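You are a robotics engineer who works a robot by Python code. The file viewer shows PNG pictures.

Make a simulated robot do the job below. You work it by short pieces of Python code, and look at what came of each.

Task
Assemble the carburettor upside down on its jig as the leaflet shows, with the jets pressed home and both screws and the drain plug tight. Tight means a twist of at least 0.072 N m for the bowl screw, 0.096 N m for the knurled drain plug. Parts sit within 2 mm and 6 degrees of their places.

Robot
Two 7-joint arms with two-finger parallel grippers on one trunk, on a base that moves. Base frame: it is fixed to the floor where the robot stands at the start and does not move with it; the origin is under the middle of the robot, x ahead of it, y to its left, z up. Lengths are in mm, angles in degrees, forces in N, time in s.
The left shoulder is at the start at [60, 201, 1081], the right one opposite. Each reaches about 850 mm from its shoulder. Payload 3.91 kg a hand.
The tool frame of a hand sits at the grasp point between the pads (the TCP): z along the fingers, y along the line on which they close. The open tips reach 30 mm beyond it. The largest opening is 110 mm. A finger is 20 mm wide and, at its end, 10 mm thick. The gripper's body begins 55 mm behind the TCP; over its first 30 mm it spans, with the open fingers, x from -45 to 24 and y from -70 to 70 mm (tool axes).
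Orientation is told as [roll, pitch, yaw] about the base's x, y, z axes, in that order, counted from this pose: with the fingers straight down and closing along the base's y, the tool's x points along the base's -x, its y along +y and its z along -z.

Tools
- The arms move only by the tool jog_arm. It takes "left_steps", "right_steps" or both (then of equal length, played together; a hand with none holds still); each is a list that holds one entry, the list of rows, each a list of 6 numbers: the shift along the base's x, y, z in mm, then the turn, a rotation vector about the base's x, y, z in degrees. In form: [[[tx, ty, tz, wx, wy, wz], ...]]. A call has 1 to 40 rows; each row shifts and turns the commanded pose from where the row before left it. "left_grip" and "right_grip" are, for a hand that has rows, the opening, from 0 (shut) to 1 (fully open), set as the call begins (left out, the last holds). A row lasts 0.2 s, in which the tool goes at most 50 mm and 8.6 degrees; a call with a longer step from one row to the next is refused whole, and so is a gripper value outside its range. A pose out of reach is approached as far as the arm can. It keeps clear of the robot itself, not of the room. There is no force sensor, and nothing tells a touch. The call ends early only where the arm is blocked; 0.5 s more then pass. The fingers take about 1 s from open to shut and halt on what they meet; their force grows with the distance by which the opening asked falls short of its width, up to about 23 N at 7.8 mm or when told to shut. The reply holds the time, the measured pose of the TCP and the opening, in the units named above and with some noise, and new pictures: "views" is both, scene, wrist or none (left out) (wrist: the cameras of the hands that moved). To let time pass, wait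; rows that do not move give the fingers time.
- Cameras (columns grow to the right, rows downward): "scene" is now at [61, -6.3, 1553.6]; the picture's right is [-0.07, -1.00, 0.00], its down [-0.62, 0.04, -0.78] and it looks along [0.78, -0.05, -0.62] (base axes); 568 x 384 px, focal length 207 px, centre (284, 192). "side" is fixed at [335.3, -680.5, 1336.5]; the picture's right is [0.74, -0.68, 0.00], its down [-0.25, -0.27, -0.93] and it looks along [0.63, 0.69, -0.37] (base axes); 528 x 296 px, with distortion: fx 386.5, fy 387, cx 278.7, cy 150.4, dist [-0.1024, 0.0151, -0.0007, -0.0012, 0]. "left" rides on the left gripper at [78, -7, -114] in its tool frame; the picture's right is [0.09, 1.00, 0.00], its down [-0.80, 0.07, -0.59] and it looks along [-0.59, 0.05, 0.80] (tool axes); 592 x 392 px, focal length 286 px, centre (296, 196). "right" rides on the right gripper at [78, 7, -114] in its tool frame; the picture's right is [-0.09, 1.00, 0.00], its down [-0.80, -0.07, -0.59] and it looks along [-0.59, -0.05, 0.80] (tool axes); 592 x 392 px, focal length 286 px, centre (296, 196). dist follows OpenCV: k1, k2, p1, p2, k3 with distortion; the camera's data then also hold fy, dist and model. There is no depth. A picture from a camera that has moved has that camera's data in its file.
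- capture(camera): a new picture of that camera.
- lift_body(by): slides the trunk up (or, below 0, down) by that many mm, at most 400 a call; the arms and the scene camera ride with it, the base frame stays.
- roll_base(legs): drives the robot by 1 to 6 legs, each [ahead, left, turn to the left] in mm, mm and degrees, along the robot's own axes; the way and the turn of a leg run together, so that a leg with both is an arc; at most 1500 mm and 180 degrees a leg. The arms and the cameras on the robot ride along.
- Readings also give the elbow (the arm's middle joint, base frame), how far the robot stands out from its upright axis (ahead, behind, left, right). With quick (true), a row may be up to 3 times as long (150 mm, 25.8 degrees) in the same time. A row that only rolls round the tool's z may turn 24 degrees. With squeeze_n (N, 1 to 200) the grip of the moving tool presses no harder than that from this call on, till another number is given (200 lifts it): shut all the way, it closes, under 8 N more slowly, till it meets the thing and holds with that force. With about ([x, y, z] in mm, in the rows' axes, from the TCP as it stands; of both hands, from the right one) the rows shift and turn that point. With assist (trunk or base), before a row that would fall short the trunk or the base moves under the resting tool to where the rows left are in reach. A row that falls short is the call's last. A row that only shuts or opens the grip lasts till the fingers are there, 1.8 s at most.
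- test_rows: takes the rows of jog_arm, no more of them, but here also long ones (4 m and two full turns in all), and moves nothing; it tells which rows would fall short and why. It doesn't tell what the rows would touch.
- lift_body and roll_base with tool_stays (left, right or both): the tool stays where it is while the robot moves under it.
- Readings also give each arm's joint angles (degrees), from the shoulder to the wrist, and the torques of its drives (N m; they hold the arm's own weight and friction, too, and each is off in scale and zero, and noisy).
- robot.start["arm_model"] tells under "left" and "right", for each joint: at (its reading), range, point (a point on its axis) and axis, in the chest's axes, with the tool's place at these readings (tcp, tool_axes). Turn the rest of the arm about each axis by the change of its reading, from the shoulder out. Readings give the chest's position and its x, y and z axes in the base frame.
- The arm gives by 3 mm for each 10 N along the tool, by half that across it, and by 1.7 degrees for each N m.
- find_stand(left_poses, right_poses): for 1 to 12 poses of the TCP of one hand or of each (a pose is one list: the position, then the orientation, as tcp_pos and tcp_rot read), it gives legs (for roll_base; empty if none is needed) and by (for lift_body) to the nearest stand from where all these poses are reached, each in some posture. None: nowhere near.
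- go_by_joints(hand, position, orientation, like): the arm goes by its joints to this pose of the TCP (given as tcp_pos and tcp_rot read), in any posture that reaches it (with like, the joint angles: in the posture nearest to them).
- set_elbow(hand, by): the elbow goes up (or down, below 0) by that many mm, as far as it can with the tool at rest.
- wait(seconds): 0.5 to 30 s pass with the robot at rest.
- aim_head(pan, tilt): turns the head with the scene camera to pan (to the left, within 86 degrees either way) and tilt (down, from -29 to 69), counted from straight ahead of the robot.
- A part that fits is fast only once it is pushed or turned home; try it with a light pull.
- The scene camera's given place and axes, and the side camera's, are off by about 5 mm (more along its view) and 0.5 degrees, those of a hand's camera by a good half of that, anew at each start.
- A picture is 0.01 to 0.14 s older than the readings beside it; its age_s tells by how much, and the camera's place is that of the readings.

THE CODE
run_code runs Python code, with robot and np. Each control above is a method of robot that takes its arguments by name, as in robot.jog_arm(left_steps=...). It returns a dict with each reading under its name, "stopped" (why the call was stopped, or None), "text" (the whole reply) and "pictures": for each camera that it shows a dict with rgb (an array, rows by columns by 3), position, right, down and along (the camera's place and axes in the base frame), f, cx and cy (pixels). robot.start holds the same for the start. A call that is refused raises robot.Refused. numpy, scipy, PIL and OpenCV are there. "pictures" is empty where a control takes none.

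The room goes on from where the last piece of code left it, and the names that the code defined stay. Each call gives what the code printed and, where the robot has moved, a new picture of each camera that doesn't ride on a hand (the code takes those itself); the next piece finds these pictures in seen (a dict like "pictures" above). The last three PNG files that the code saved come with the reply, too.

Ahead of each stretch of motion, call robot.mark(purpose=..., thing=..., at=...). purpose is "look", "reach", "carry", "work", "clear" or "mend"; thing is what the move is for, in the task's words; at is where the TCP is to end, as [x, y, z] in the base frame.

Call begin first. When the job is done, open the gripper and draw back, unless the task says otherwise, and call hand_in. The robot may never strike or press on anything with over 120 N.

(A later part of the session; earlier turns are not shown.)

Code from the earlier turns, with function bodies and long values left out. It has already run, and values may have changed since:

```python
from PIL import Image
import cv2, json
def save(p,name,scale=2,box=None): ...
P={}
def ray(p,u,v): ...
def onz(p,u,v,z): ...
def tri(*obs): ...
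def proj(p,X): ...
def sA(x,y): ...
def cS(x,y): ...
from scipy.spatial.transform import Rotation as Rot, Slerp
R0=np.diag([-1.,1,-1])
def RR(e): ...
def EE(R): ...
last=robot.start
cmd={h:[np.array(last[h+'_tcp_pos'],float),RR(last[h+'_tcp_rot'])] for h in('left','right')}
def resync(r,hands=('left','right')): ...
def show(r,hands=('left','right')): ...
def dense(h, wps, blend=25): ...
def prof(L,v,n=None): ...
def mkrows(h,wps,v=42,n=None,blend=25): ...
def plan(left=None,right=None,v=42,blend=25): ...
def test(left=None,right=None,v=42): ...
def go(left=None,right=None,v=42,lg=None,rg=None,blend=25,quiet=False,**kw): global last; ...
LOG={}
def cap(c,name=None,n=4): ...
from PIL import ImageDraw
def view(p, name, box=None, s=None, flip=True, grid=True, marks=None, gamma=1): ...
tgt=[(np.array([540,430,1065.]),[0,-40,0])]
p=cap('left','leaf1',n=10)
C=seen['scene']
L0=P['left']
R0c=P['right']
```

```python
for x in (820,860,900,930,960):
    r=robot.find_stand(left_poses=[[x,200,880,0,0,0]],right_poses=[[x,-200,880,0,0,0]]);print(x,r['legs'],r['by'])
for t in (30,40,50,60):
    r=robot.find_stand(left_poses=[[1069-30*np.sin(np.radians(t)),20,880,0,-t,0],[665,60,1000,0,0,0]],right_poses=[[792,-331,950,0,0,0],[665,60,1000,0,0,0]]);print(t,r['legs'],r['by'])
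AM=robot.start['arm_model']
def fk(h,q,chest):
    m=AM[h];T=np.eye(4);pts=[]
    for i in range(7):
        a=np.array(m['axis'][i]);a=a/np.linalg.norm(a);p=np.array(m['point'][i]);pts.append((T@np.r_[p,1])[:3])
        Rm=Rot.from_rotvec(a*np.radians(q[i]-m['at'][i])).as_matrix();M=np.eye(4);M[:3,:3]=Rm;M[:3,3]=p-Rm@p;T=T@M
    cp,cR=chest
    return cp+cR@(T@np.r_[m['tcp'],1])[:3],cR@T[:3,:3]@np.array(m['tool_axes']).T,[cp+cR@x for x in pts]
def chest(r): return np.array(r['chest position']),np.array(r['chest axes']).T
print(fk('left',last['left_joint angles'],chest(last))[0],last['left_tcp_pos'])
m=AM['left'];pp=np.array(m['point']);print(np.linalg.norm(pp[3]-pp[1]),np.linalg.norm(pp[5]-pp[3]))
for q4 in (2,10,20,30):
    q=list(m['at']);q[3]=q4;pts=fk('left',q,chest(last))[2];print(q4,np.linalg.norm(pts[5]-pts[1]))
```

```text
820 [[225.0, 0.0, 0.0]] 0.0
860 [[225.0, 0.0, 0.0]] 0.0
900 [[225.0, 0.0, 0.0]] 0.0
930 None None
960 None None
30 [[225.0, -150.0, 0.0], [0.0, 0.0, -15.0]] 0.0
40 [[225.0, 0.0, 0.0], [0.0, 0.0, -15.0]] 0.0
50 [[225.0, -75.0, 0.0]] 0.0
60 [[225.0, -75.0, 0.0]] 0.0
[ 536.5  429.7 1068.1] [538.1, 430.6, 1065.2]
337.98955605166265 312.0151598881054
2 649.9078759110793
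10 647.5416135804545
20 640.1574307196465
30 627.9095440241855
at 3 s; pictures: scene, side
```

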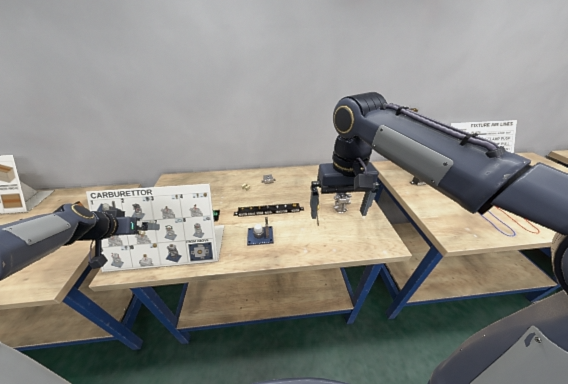

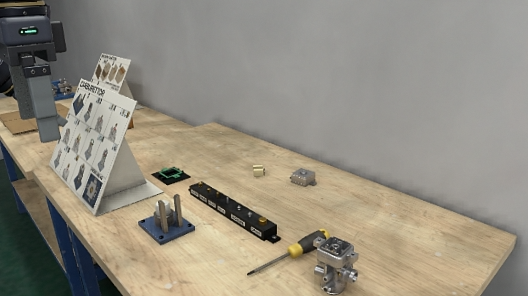

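```python
robot.mark(purpose='look',thing='leaflet',at=[500,320,1070])
r=go(left=[([500,320,1070],[0,-24,0])])
p=cap('left','leaf2',n=8);view(p,'a.png',(150,0,592,240),s=4,grid=False)
```

```text
left [ 497.4  319.1 1072.1] [  0.1 -23.9   0. ] w 110.0 q [-11.9  12.7 -23.1 101.2 -14.2  40.3  -5.1] elb [136.2, 300.7, 1397.5]
t 4.6 stopped None chest [1.4, 0.6, 1081.6] base [-0.1, -2.1, 0.2]
 err [-2.6 -0.9  2.1]
at 5 s; pictures: scene, side, a.png
```

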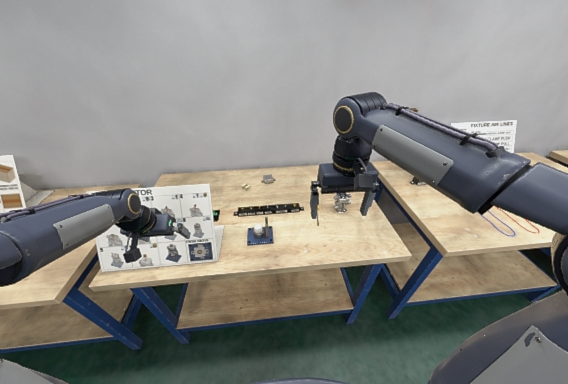

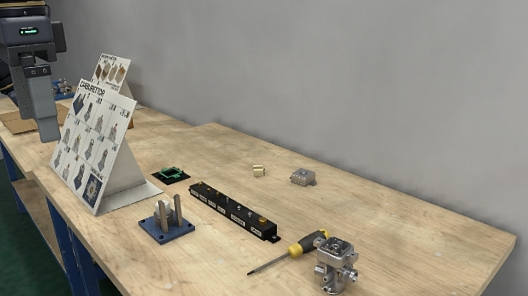

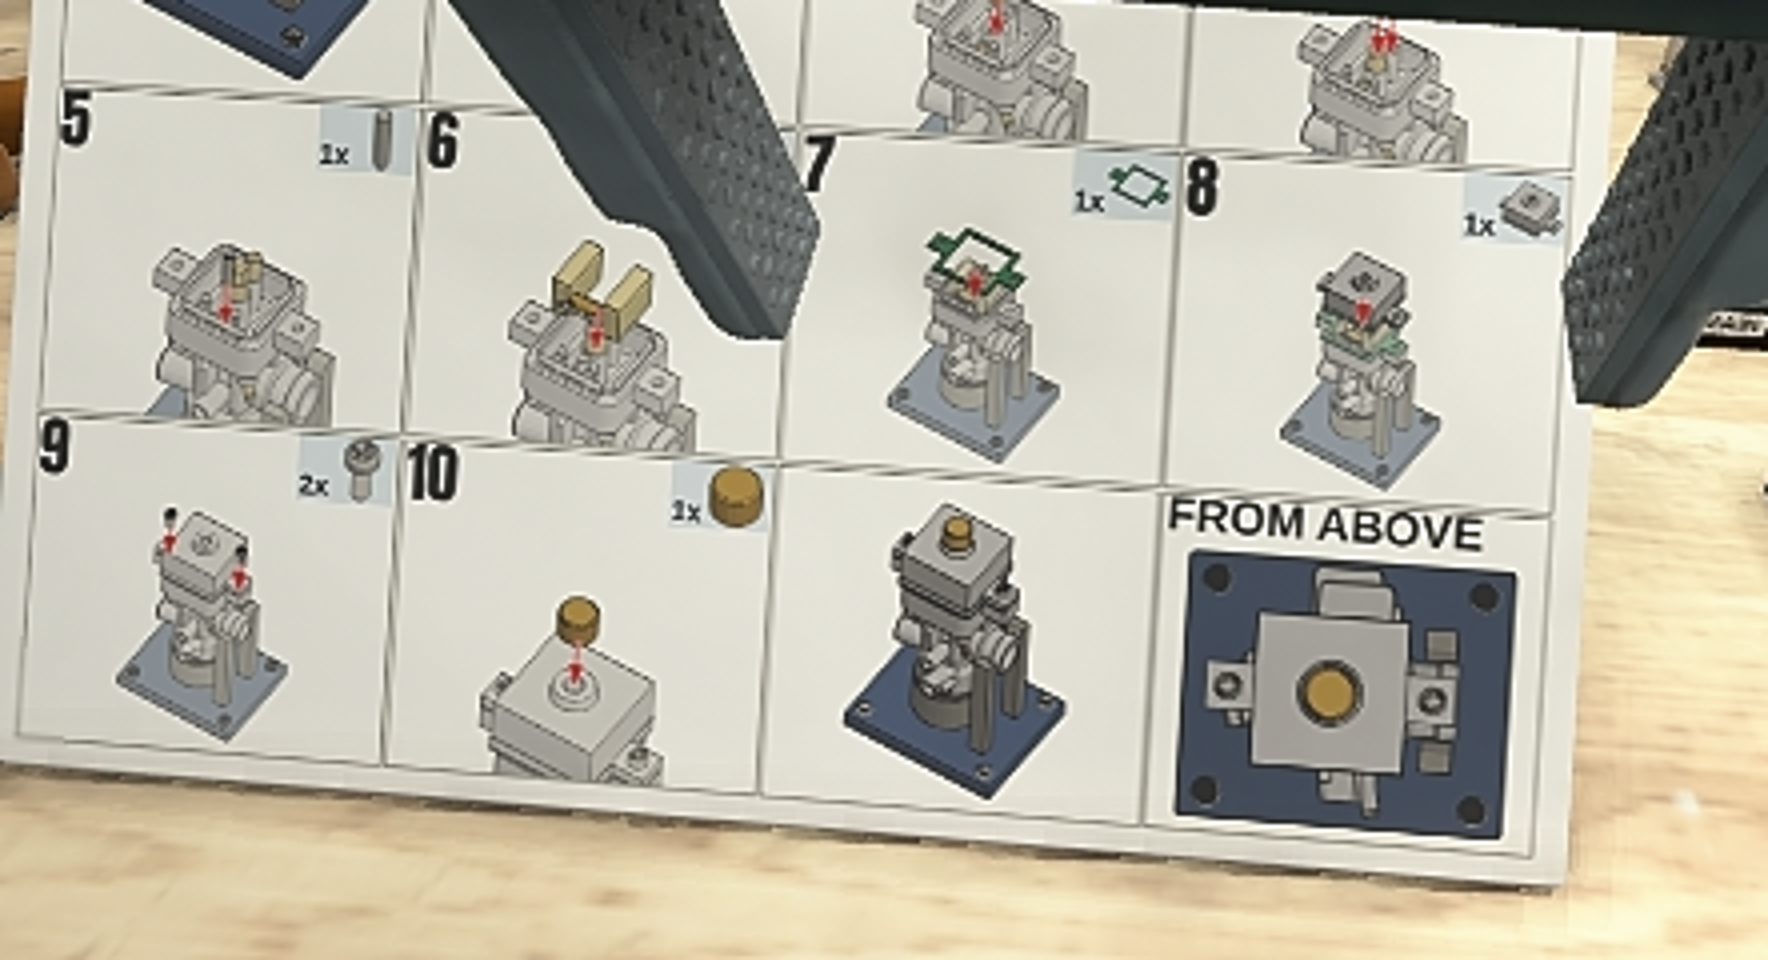

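```python
robot.mark(purpose='reach',thing='carburettor body',at=[670,100,1180])
r=go(left=[([440,170,1180],[0,0,0])])
p=cap('left','pre');view(p,'a.png',s=2)
r=robot.roll_base(legs=[[250,-60,0]]);last=r;show(r);print(r['text'])
```

```text
left [ 436.5  168.2 1180.2] [0.1 0.  0.3] w 110.0 q [-31.5  15.9 -14.9  83.9 -15.3  86.8  18.9] elb [142.2, 268.0, 1403.6]
t 6.5 stopped None chest [1.3, 0.4, 1081.6] base [-0.1, -2.1, 0.2]
 err [-3.5 -1.8  0.2]
left [ 688.5  107.  1178.8] [0.1 0.  0.1] w 110.0 q [-31.5  15.9 -14.9  83.8 -15.3  86.8  18.8] elb [392.6, 207.9, 1403.1]
right [ 665.8 -222.4 1221.8] [ 0.   0.2 -0.3] w 110.0 q [-12.7  13.3  14.1  80.2 -21.1  96.   26.3] elb [384.1, -358.1, 1398.0]
t 8.7 stopped None chest [252.8, -58.2, 1080.6] base [249.9, -59.8, -0.3]
t: 8.7
left_tcp_pos: [688.5, 107.0, 1178.8]
left_tcp_rot: [0.1, 0.0, 0.1]
left_gripper_width: 110.0
left_joint angles: [-31.5, 15.9, -14.9, 83.8, -15.3, 86.8, 18.8]
left_joint torques: [-3.24, -5.34, 1.12, -8.46, 0.0, 0.09, 0.09]
left_elbow: [392.6, 207.9, 1403.1]
right_tcp_pos: [665.8, -222.4, 1221.8]
right_tcp_rot: [0.0, 0.2, -0.3]
right_gripper_width: 110.0
right_joint angles: [-12.7, 13.3, 14.1, 80.2, -21.1, 96.0, 26.3]
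right_joint torques: [-2.44, -8.07, 2.63, -5.43, -0.02, 0.0, -0.01]
right_elbow: [384.1, -358.1, 1398.0]
trunk travel left (down, up): [-525.0, 65.0]
robot x, y, heading: [249.9, -59.8, -0.3]
stands out: [484.0, 287.0, 335.0, 374.0]
chest position: [252.8, -58.2, 1080.6]
chest axes: [[1.0, -0.0041, -0.0019], [0.0041, 1.0, 0.0001], [0.0019, -0.0001, 1.0]]
head pan, tilt: [-4.0, 38.5]
at 9 s; pictures: scene, side, a.png
```

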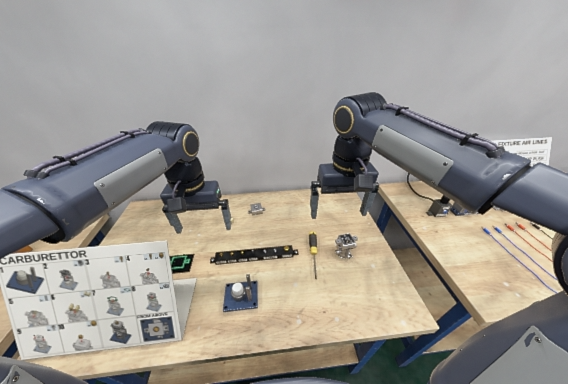

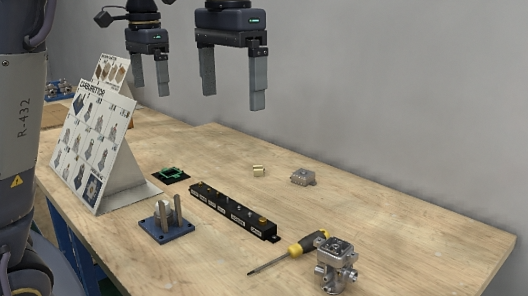

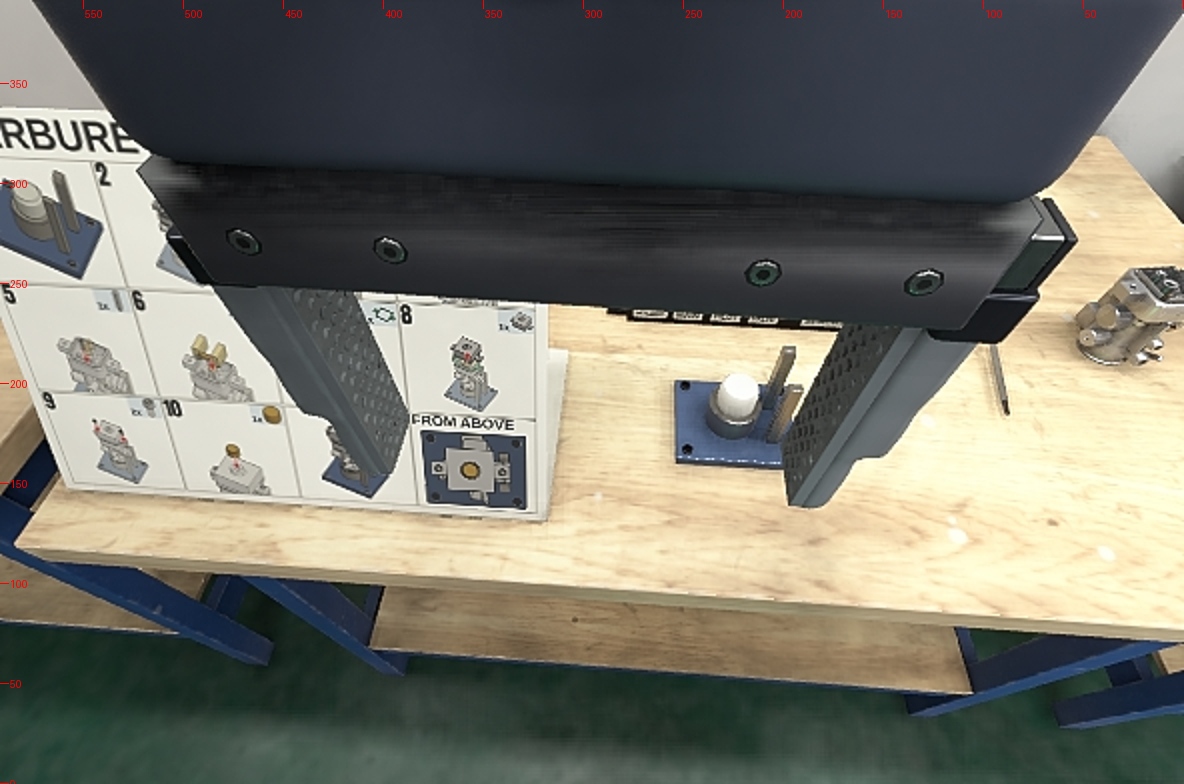

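```python
resync(last)
pl=cap('left','A_l');pr=cap('right','A_r');ps=cap('scene','A_s');pd=cap('side','A_d',n=8)
view(pl,'a.png',(0,0,592,250),s=3);view(pr,'b.png',(0,0,592,250),s=3);view(pd,'c.png',(290,215,380,296),flip=False)
```

```text
at 9 s; pictures: a.png, b.png, c.png
```

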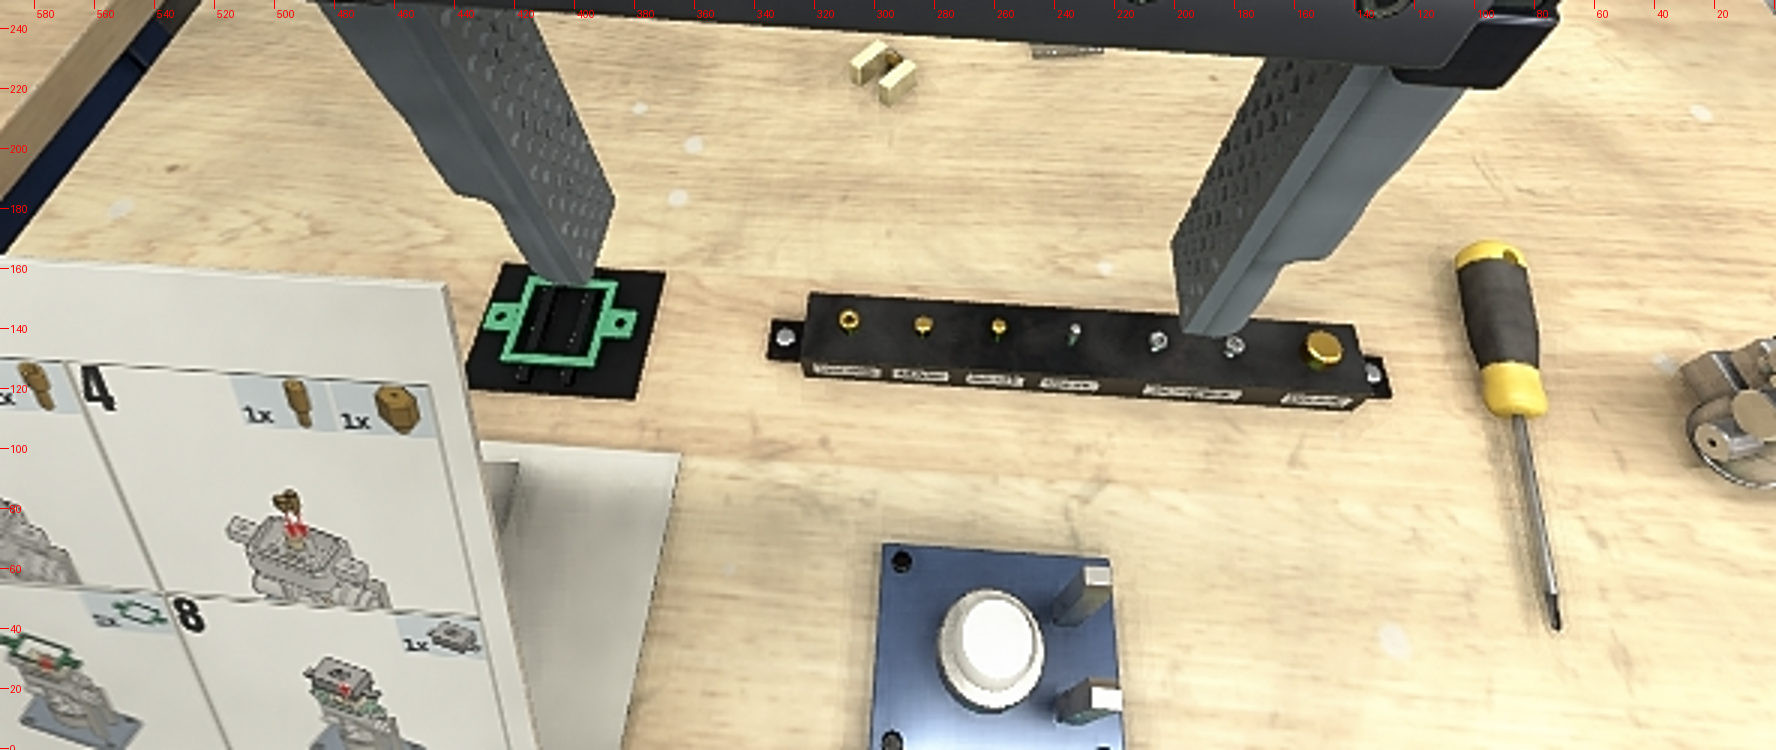

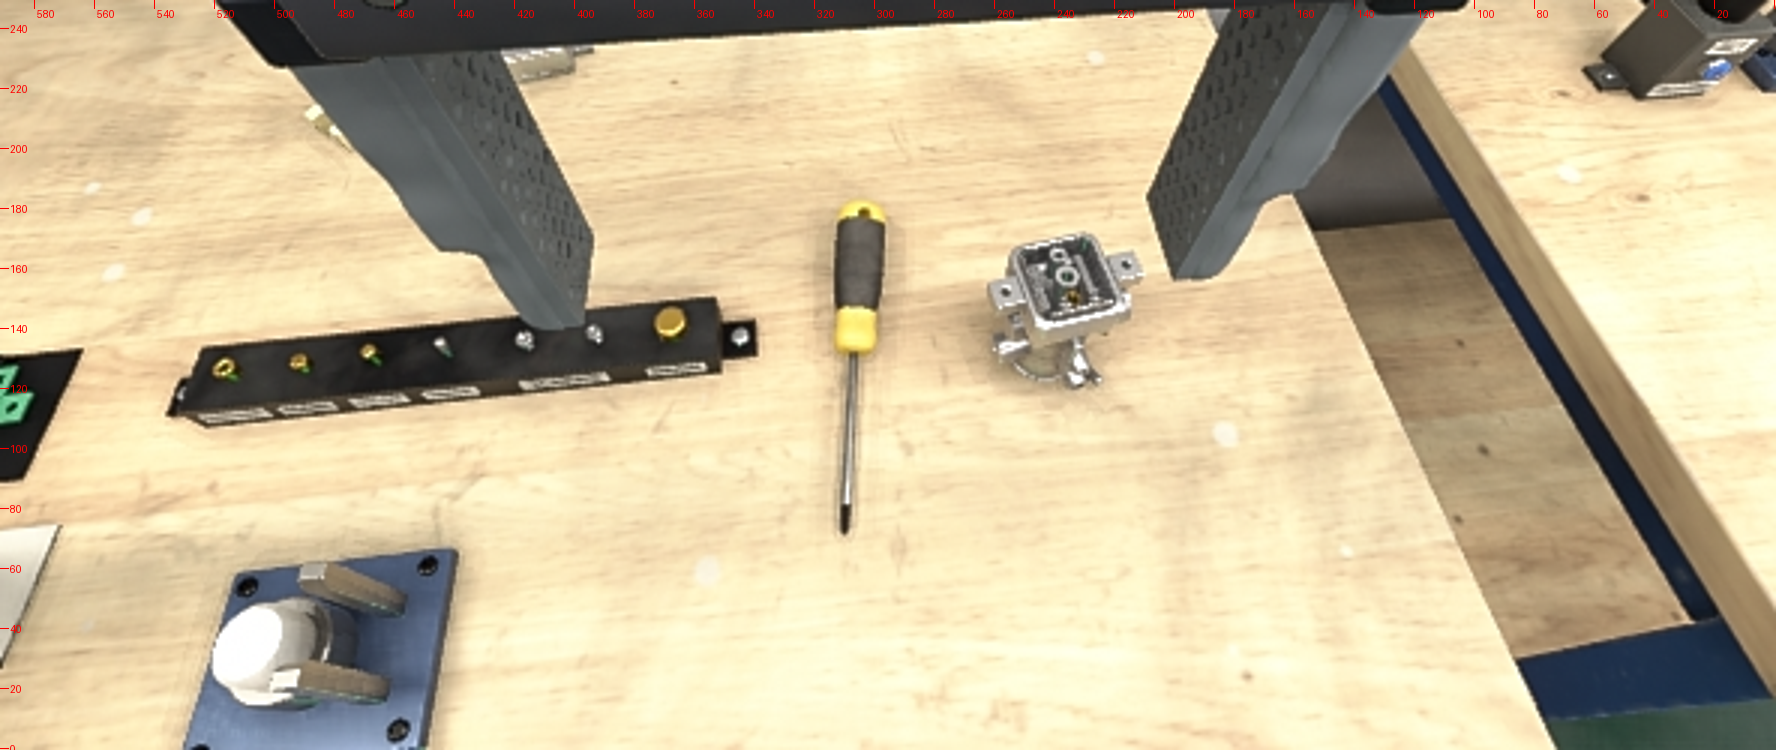

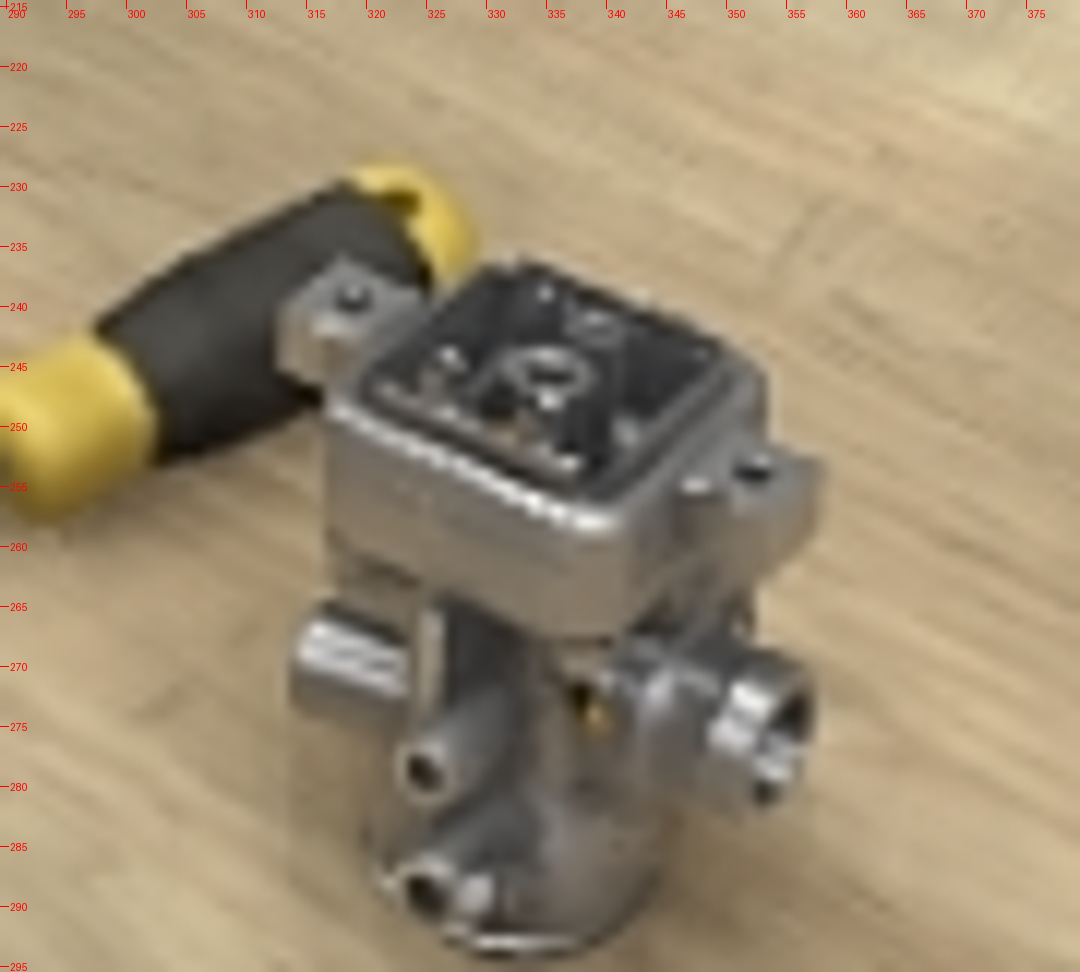

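```python
def pose(h,n=6):
    rs=[robot.capture(camera=h) for i in range(n)]
    return rs
rs=pose('right');print(rs[0].keys())
for r in rs: print(r.get('right_tcp_pos'),r.get('right_tcp_rot'),r['pictures']['right']['position'],r.get('t'))
def T2W(h,x,r=None):
    r=r or last;return np.array(r[h+'_tcp_pos'])+RR(r[h+'_tcp_rot'])@np.array(x,float)
mk=lambda h:[T2W(h,[x,y,z]) for x in(-10,10) for y in(-55,55) for z in(30,0)]+[T2W(h,[10,y,30]) for y in(-65,65)]
view(pl,'a.png',(160,125,440,215),s=6,marks=mk('left'));view(pr,'b.png',(160,125,440,215),s=6,marks=mk('right'));view(pr,'c.png',(200,110,280,185))
```

```text
dict_keys(['stopped', 'text', 'taken', 'pictures'])
None None [ 587.2 -215.  1335.1] None
None None [ 587.2 -215.  1335.1] None
None None [ 587.2 -215.  1335.1] None
None None [ 587.2 -215.  1335.1] None
None None [ 587.2 -215.  1335.1] None
None None [ 587.2 -215.  1335.1] None
at 9 s; pictures: a.png, b.png, c.png
```

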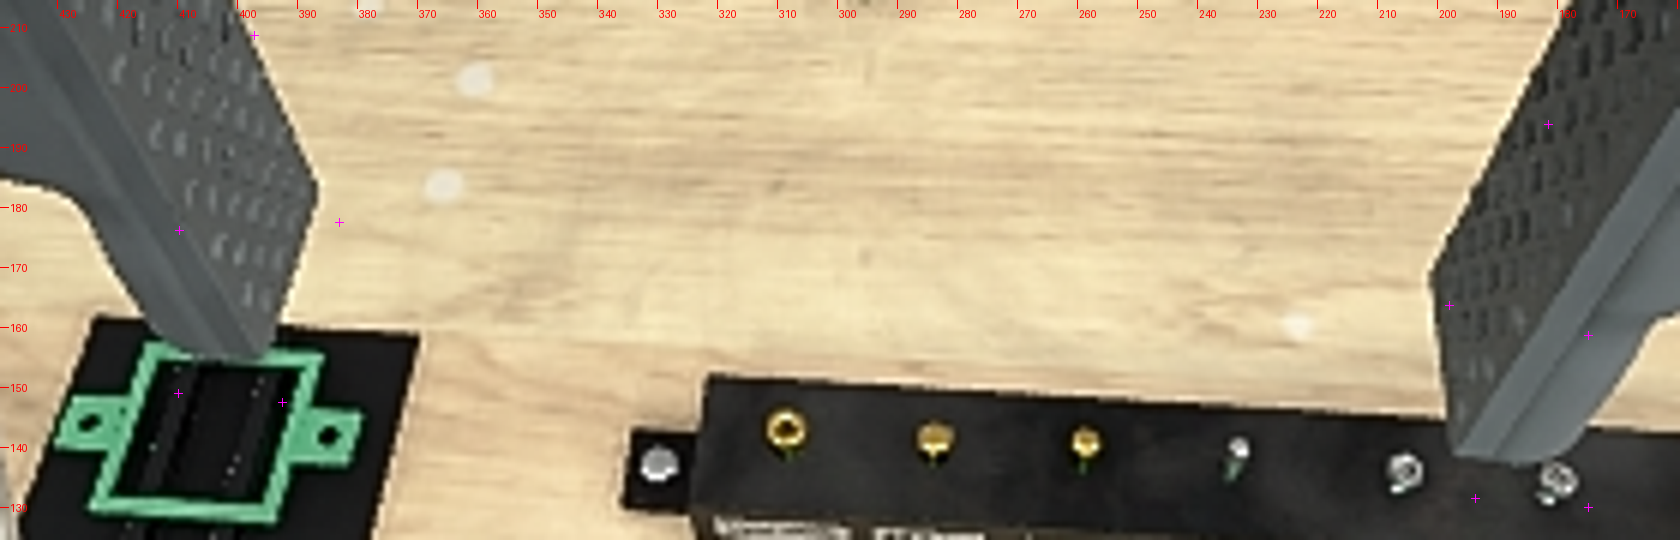

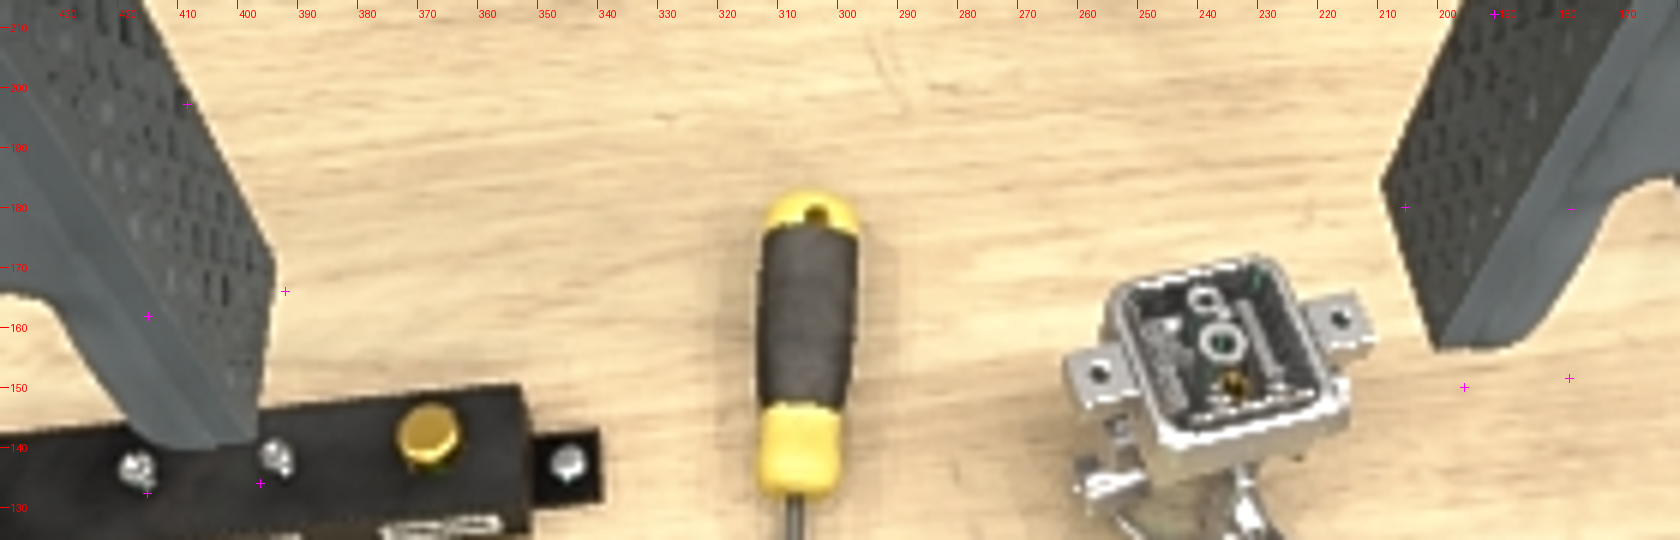

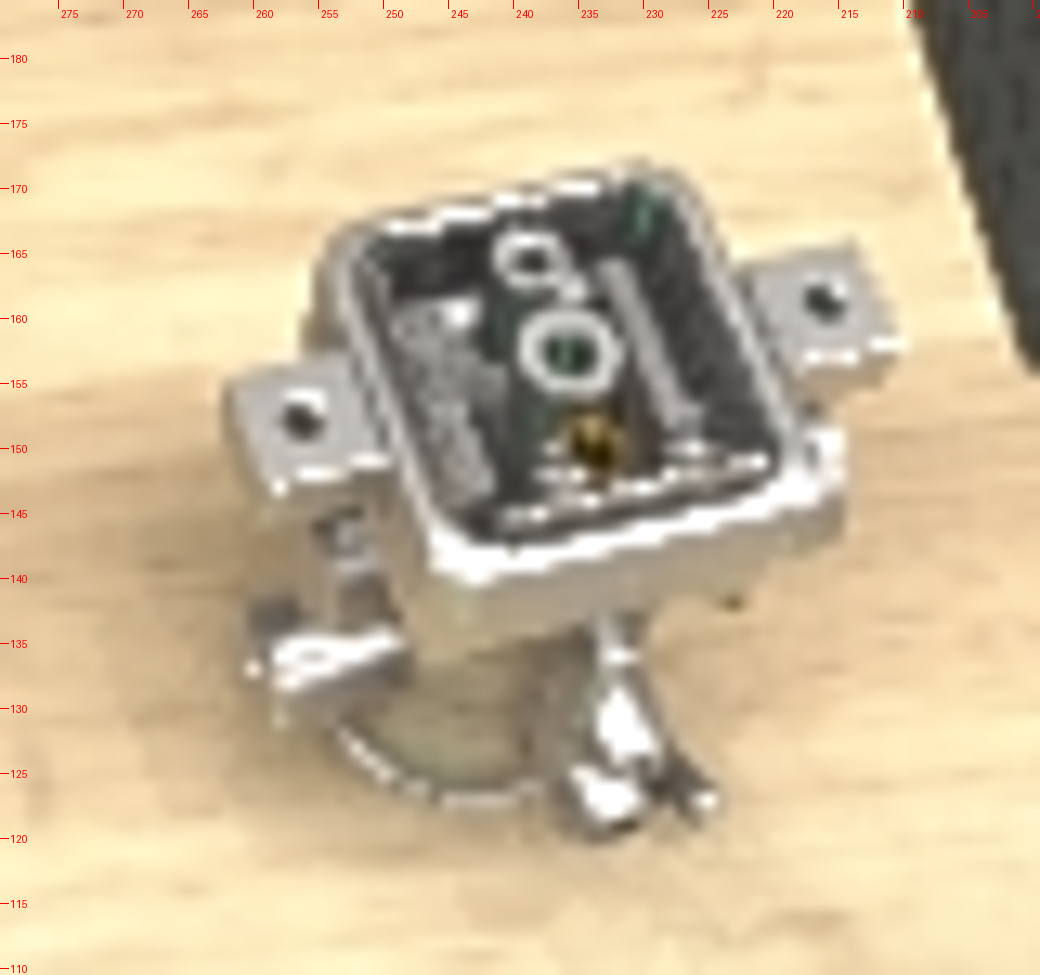

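```python
def montage(items,name,cols=3,s=10,half=16,flip=True,gamma=1):
    # items: (pic,u,v,label)
    tiles=[]
    for it in items:
        p,u,v=it[:3];u0,v0=int(round(u)),int(round(v))
        view(p,'/tmp/t.png',(u0-half,v0-half,u0+half,v0+half),s=s,flip=flip,marks=[(u,v)],gamma=gamma)
        im=Image.open('/tmp/t.png').copy()
        if len(it)>3: ImageDraw.Draw(im).text((30,im.height-14),it[3],fill=(0,255,255))
        tiles.append(im)
    w=tiles[0].width;rows=-(-len(tiles)//cols);M=Image.new('RGB',(cols*(w+4),rows*(w+4)))
    for i,t in enumerate(tiles): M.paste(t,((i%cols)*(w+4),(i//cols)*(w+4)))
    M.save(name)
montage([(pl,395.5,155.5),(pl,386.5,183),(pl,197,139),(pl,201,169),(pr,397,141),(pr,394,170),(pr,200,156.5),(pr,209.5,184)],'a.png',cols=4,s=14,half=14)
view(pl,'b.png',(205,0,310,75),s=12);view(pr,'c.png',(430,0,535,75),s=12)
```

```text
at 9 s; pictures: a.png, b.png, c.png
```

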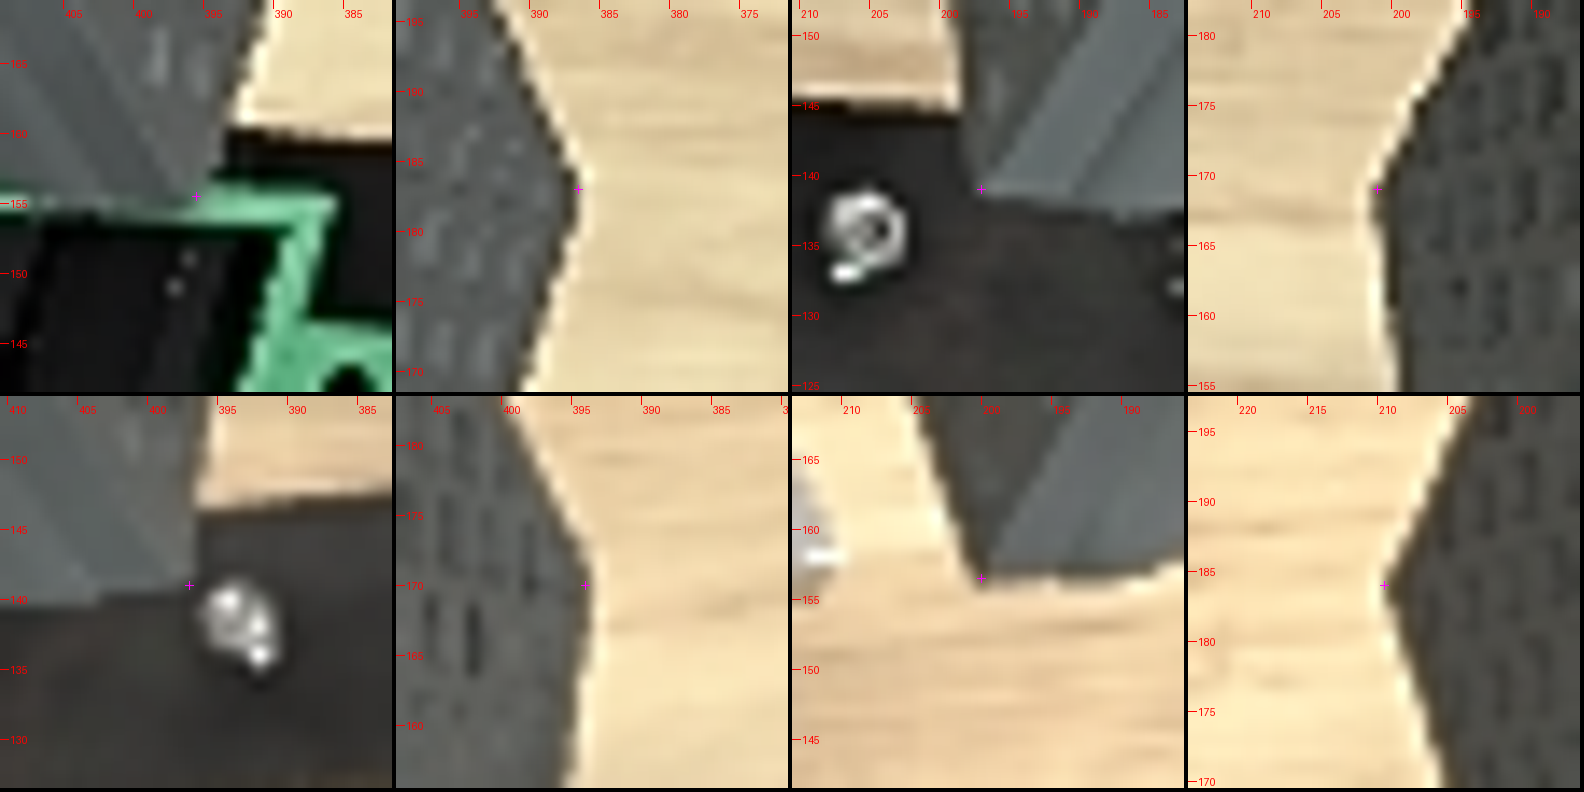

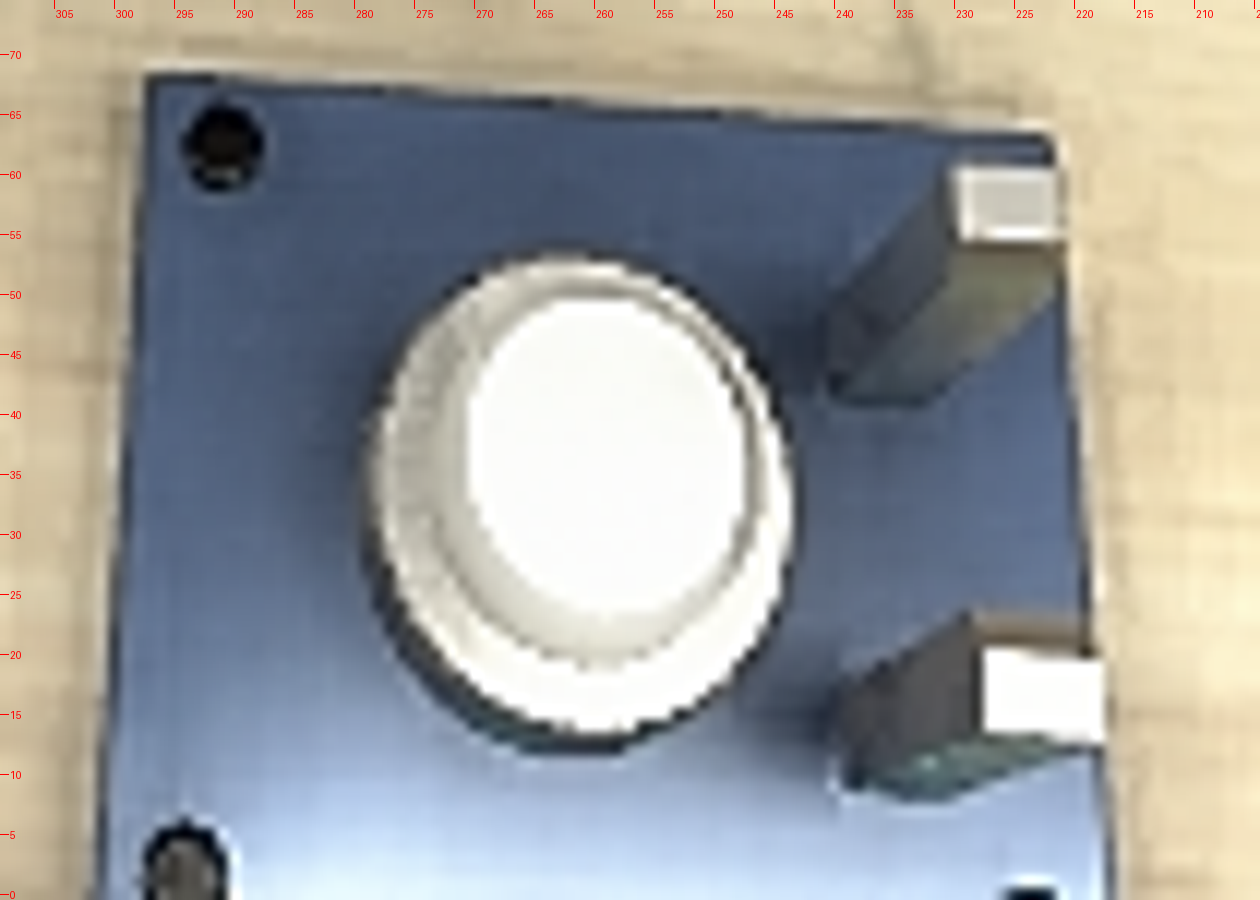

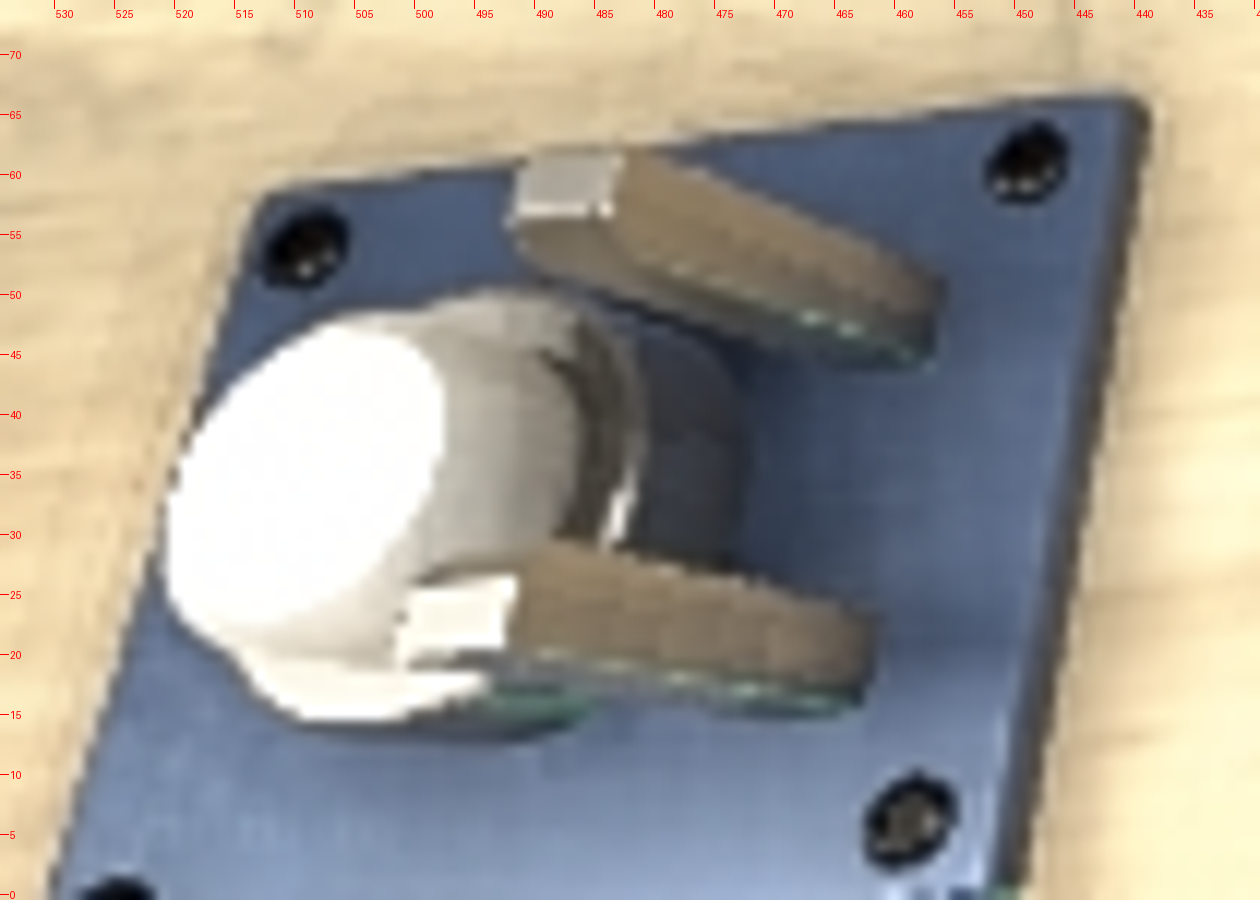

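```python
open('/workdir/vis.py','w').write('''
import numpy as np, cv2
from scipy.spatial.transform import Rotation as Rot
from scipy.optimize import least_squares
from scipy.sparse import lil_matrix
def Rc(p):
    R=np.array([p['right'],p['down'],p['along']],float).T
    U,_,V=np.linalg.svd(R);return U@V
def corrected(p,m,e=None):
    R=Rc(p);q=dict(p);pos=np.array(p['position'],float)+R@m[:3];R2=R@Rot.from_rotvec(np.radians(m[3:6])).as_matrix()
    if e is not None:
        pos=pos+e[:3];R2=Rot.from_rotvec(np.radians(e[3:])).as_matrix()@R2
    q['position']=pos;q['right'],q['down'],q['along']=R2.T;q['cx']=p['cx']-.5;q['cy']=p['cy']-.5
    return q
def projN(p,X):
    X=np.asarray(X,float)-p['position'];z=X@p['along'];x=X@p['right']/z;y=X@p['down']/z
    if 'dist' in p:
        k1,k2,p1,p2,k3=p['dist'];r2=x*x+y*y;s=1+k1*r2+k2*r2*r2
        x,y=x*s+2*p1*x*y+p2*(r2+2*x*x),y*s+p1*(r2+2*y*y)+2*p2*x*y
        return np.stack([p['cx']+p['f']*x,p['cy']+p['fy']*y],-1)
    return np.stack([p['cx']+p['f']*x,p['cy']+p['f']*y],-1)
def warp(p,X,img=None,interp=cv2.INTER_CUBIC):
    uv=projN(p,X).astype(np.float32);uv[((X-p['position'])@p['along'])<1]=-100
    return cv2.remap(p['rgb'] if img is None else img,uv[...,0],uv[...,1],interp)
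def woodmask(p):
    a=cv2.GaussianBlur(p['rgb'],(0,0),.7).astype(float);r,g,b=a[...,0],a[...,1],a[...,2]
    m=(r>125)&(r-b>14)&(r>=g-2)&(b>.5*r)
    m=cv2.morphologyEx(m.astype(np.uint8),cv2.MORPH_CLOSE,np.ones((7,7)))
    return cv2.erode(m,np.ones((3,3)))
''')
import sys;sys.path.insert(0,'/workdir')
from vis import *
MNT={k:np.zeros(6) for k in('left','right','scene','side')};PERR={}
CAM={'0left':'left','0right':'right','0scene':'scene','0side':'side','leaf1':'left','leaf2':'left','pre':'left','A_l':'left','A_r':'right','A_s':'scene','A_d':'side'}
def G(n): return corrected(LOG[n],MNT[CAM[n]],PERR.get(n))
ZT=838.
def ortho(p,x0,x1,y0,y1,z,res,img=None,interp=cv2.INTER_CUBIC):
    xs=np.arange(x1,x0,-res);ys=np.arange(y1,y0,-res);X=np.stack(list(np.meshgrid(xs,ys,indexing='ij'))+[np.full((len(xs),len(ys)),z)],-1)
    return warp(p,X,img,interp),X
ims=[ortho(G(n),500,1200,-560,400,ZT,1.5)[0] for n in('A_l','A_r','A_d','pre','0right','0left')]
Image.fromarray(np.vstack([np.hstack(ims[:3]),np.hstack(ims[3:])])).save('a.png')
OBS={}  # name -> {pic:(u,v)}
OBS['earL0']={'A_r':(256.2,152.3),'A_d':(319,239.4)}
OBS['earR0']={'A_r':(216.2,161.4),'A_d':(352.3,253.7)}
OBS['ctr0']={'A_r':(235.6,157.4),'A_d':(335,245.7)}
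OBS['post']={'A_l':(259.1,36.6),'A_r':(509.2,34.8)}
OBS['jBL']={'A_l':(290.9,62.2),'A_r':(509,53.8)}
OBS['pilB']={'A_l':(225.7,57.6),'A_r':(487.4,59.0)}
OBS['pilF']={'A_l':(222.4,16.6),'A_r':(496.4,23)}
for k,o in OBS.items(): print(k,tri(*[(G(n),*uv) for n,uv in o.items()]))
```

```text
earL0 (array([ 792.4, -295.3,  926.9]), [3.0, 3.0])
earR0 (array([ 803.2, -363.1,  926.3]), [2.8, 2.8])
ctr0 (array([ 797.3, -329.3,  928.6]), [3.2, 3.2])
post (array([665.3,  63. , 902.9]), [1.1, 1.1])
jBL (array([700.8, 103.8, 852.9]), [1.4, 1.4])
pilB (array([686.6,  27.1, 929.7]), [1.0, 1.0])
pilF (array([645.9,  25.8, 929.8]), [1.1, 1.1])
at 9 s; pictures: a.png
```

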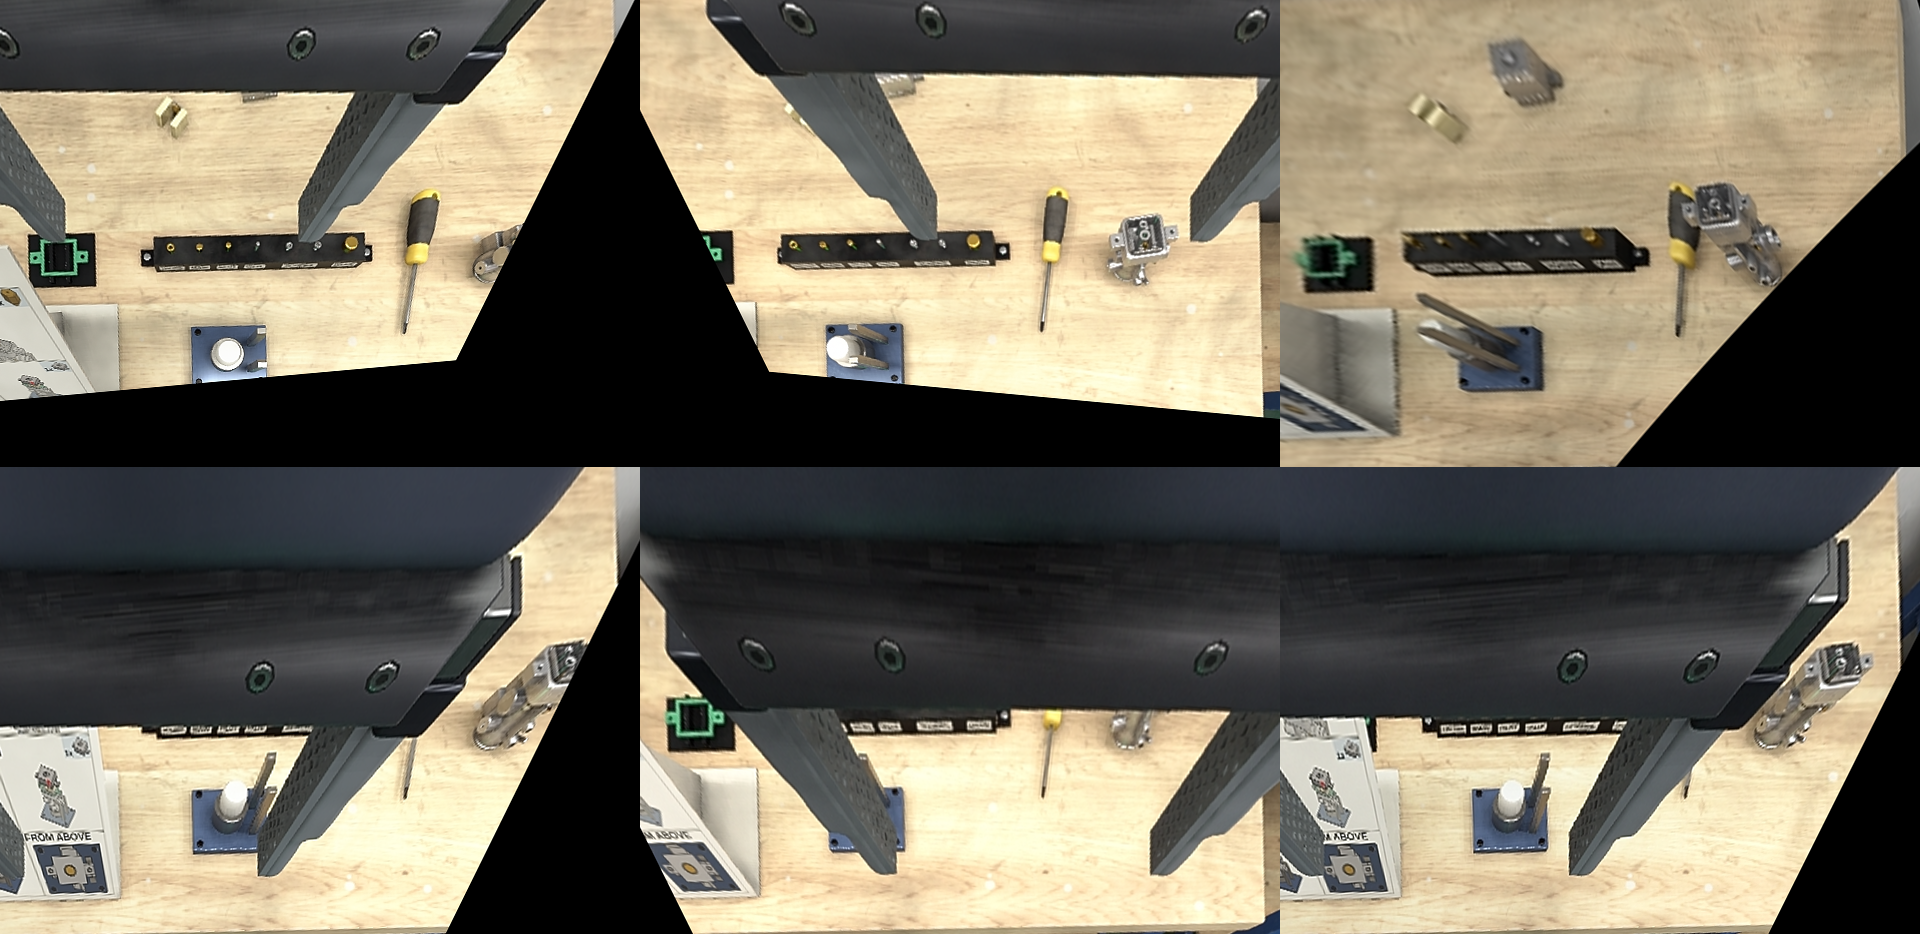

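```python
def snap(h,name,n=4):
    cap(h,name,n);CAM[name]=h;LOG[name]['r']={k:v for k,v in last.items() if k not in('pictures','text')};return G(name)
robot.mark(purpose='reach',thing='carburettor body',at=[797,-329,945])
r=go(right=[([797,-329,1010],[0,0,9])])
p=snap('right','B_r');snap('side','B_d');view(p,'a.png',(0,0,592,250),s=3);view(p,'b.png',(240,70,360,190))
```

```text
right [ 797.1 -327.1 1011.2] [ 0.1 -0.3  9.1] w 110.0 q [  5.8  36.    6.7  77.5 -25.7  68.3   0.2] elb [504.8, -374.2, 1331.7]
t 11.4 stopped None chest [252.7, -58.4, 1080.6] base [249.8, -59.8, -0.3]
 err [0.1 1.9 1.2]
at 11 s; pictures: scene, side, a.png, b.png
```

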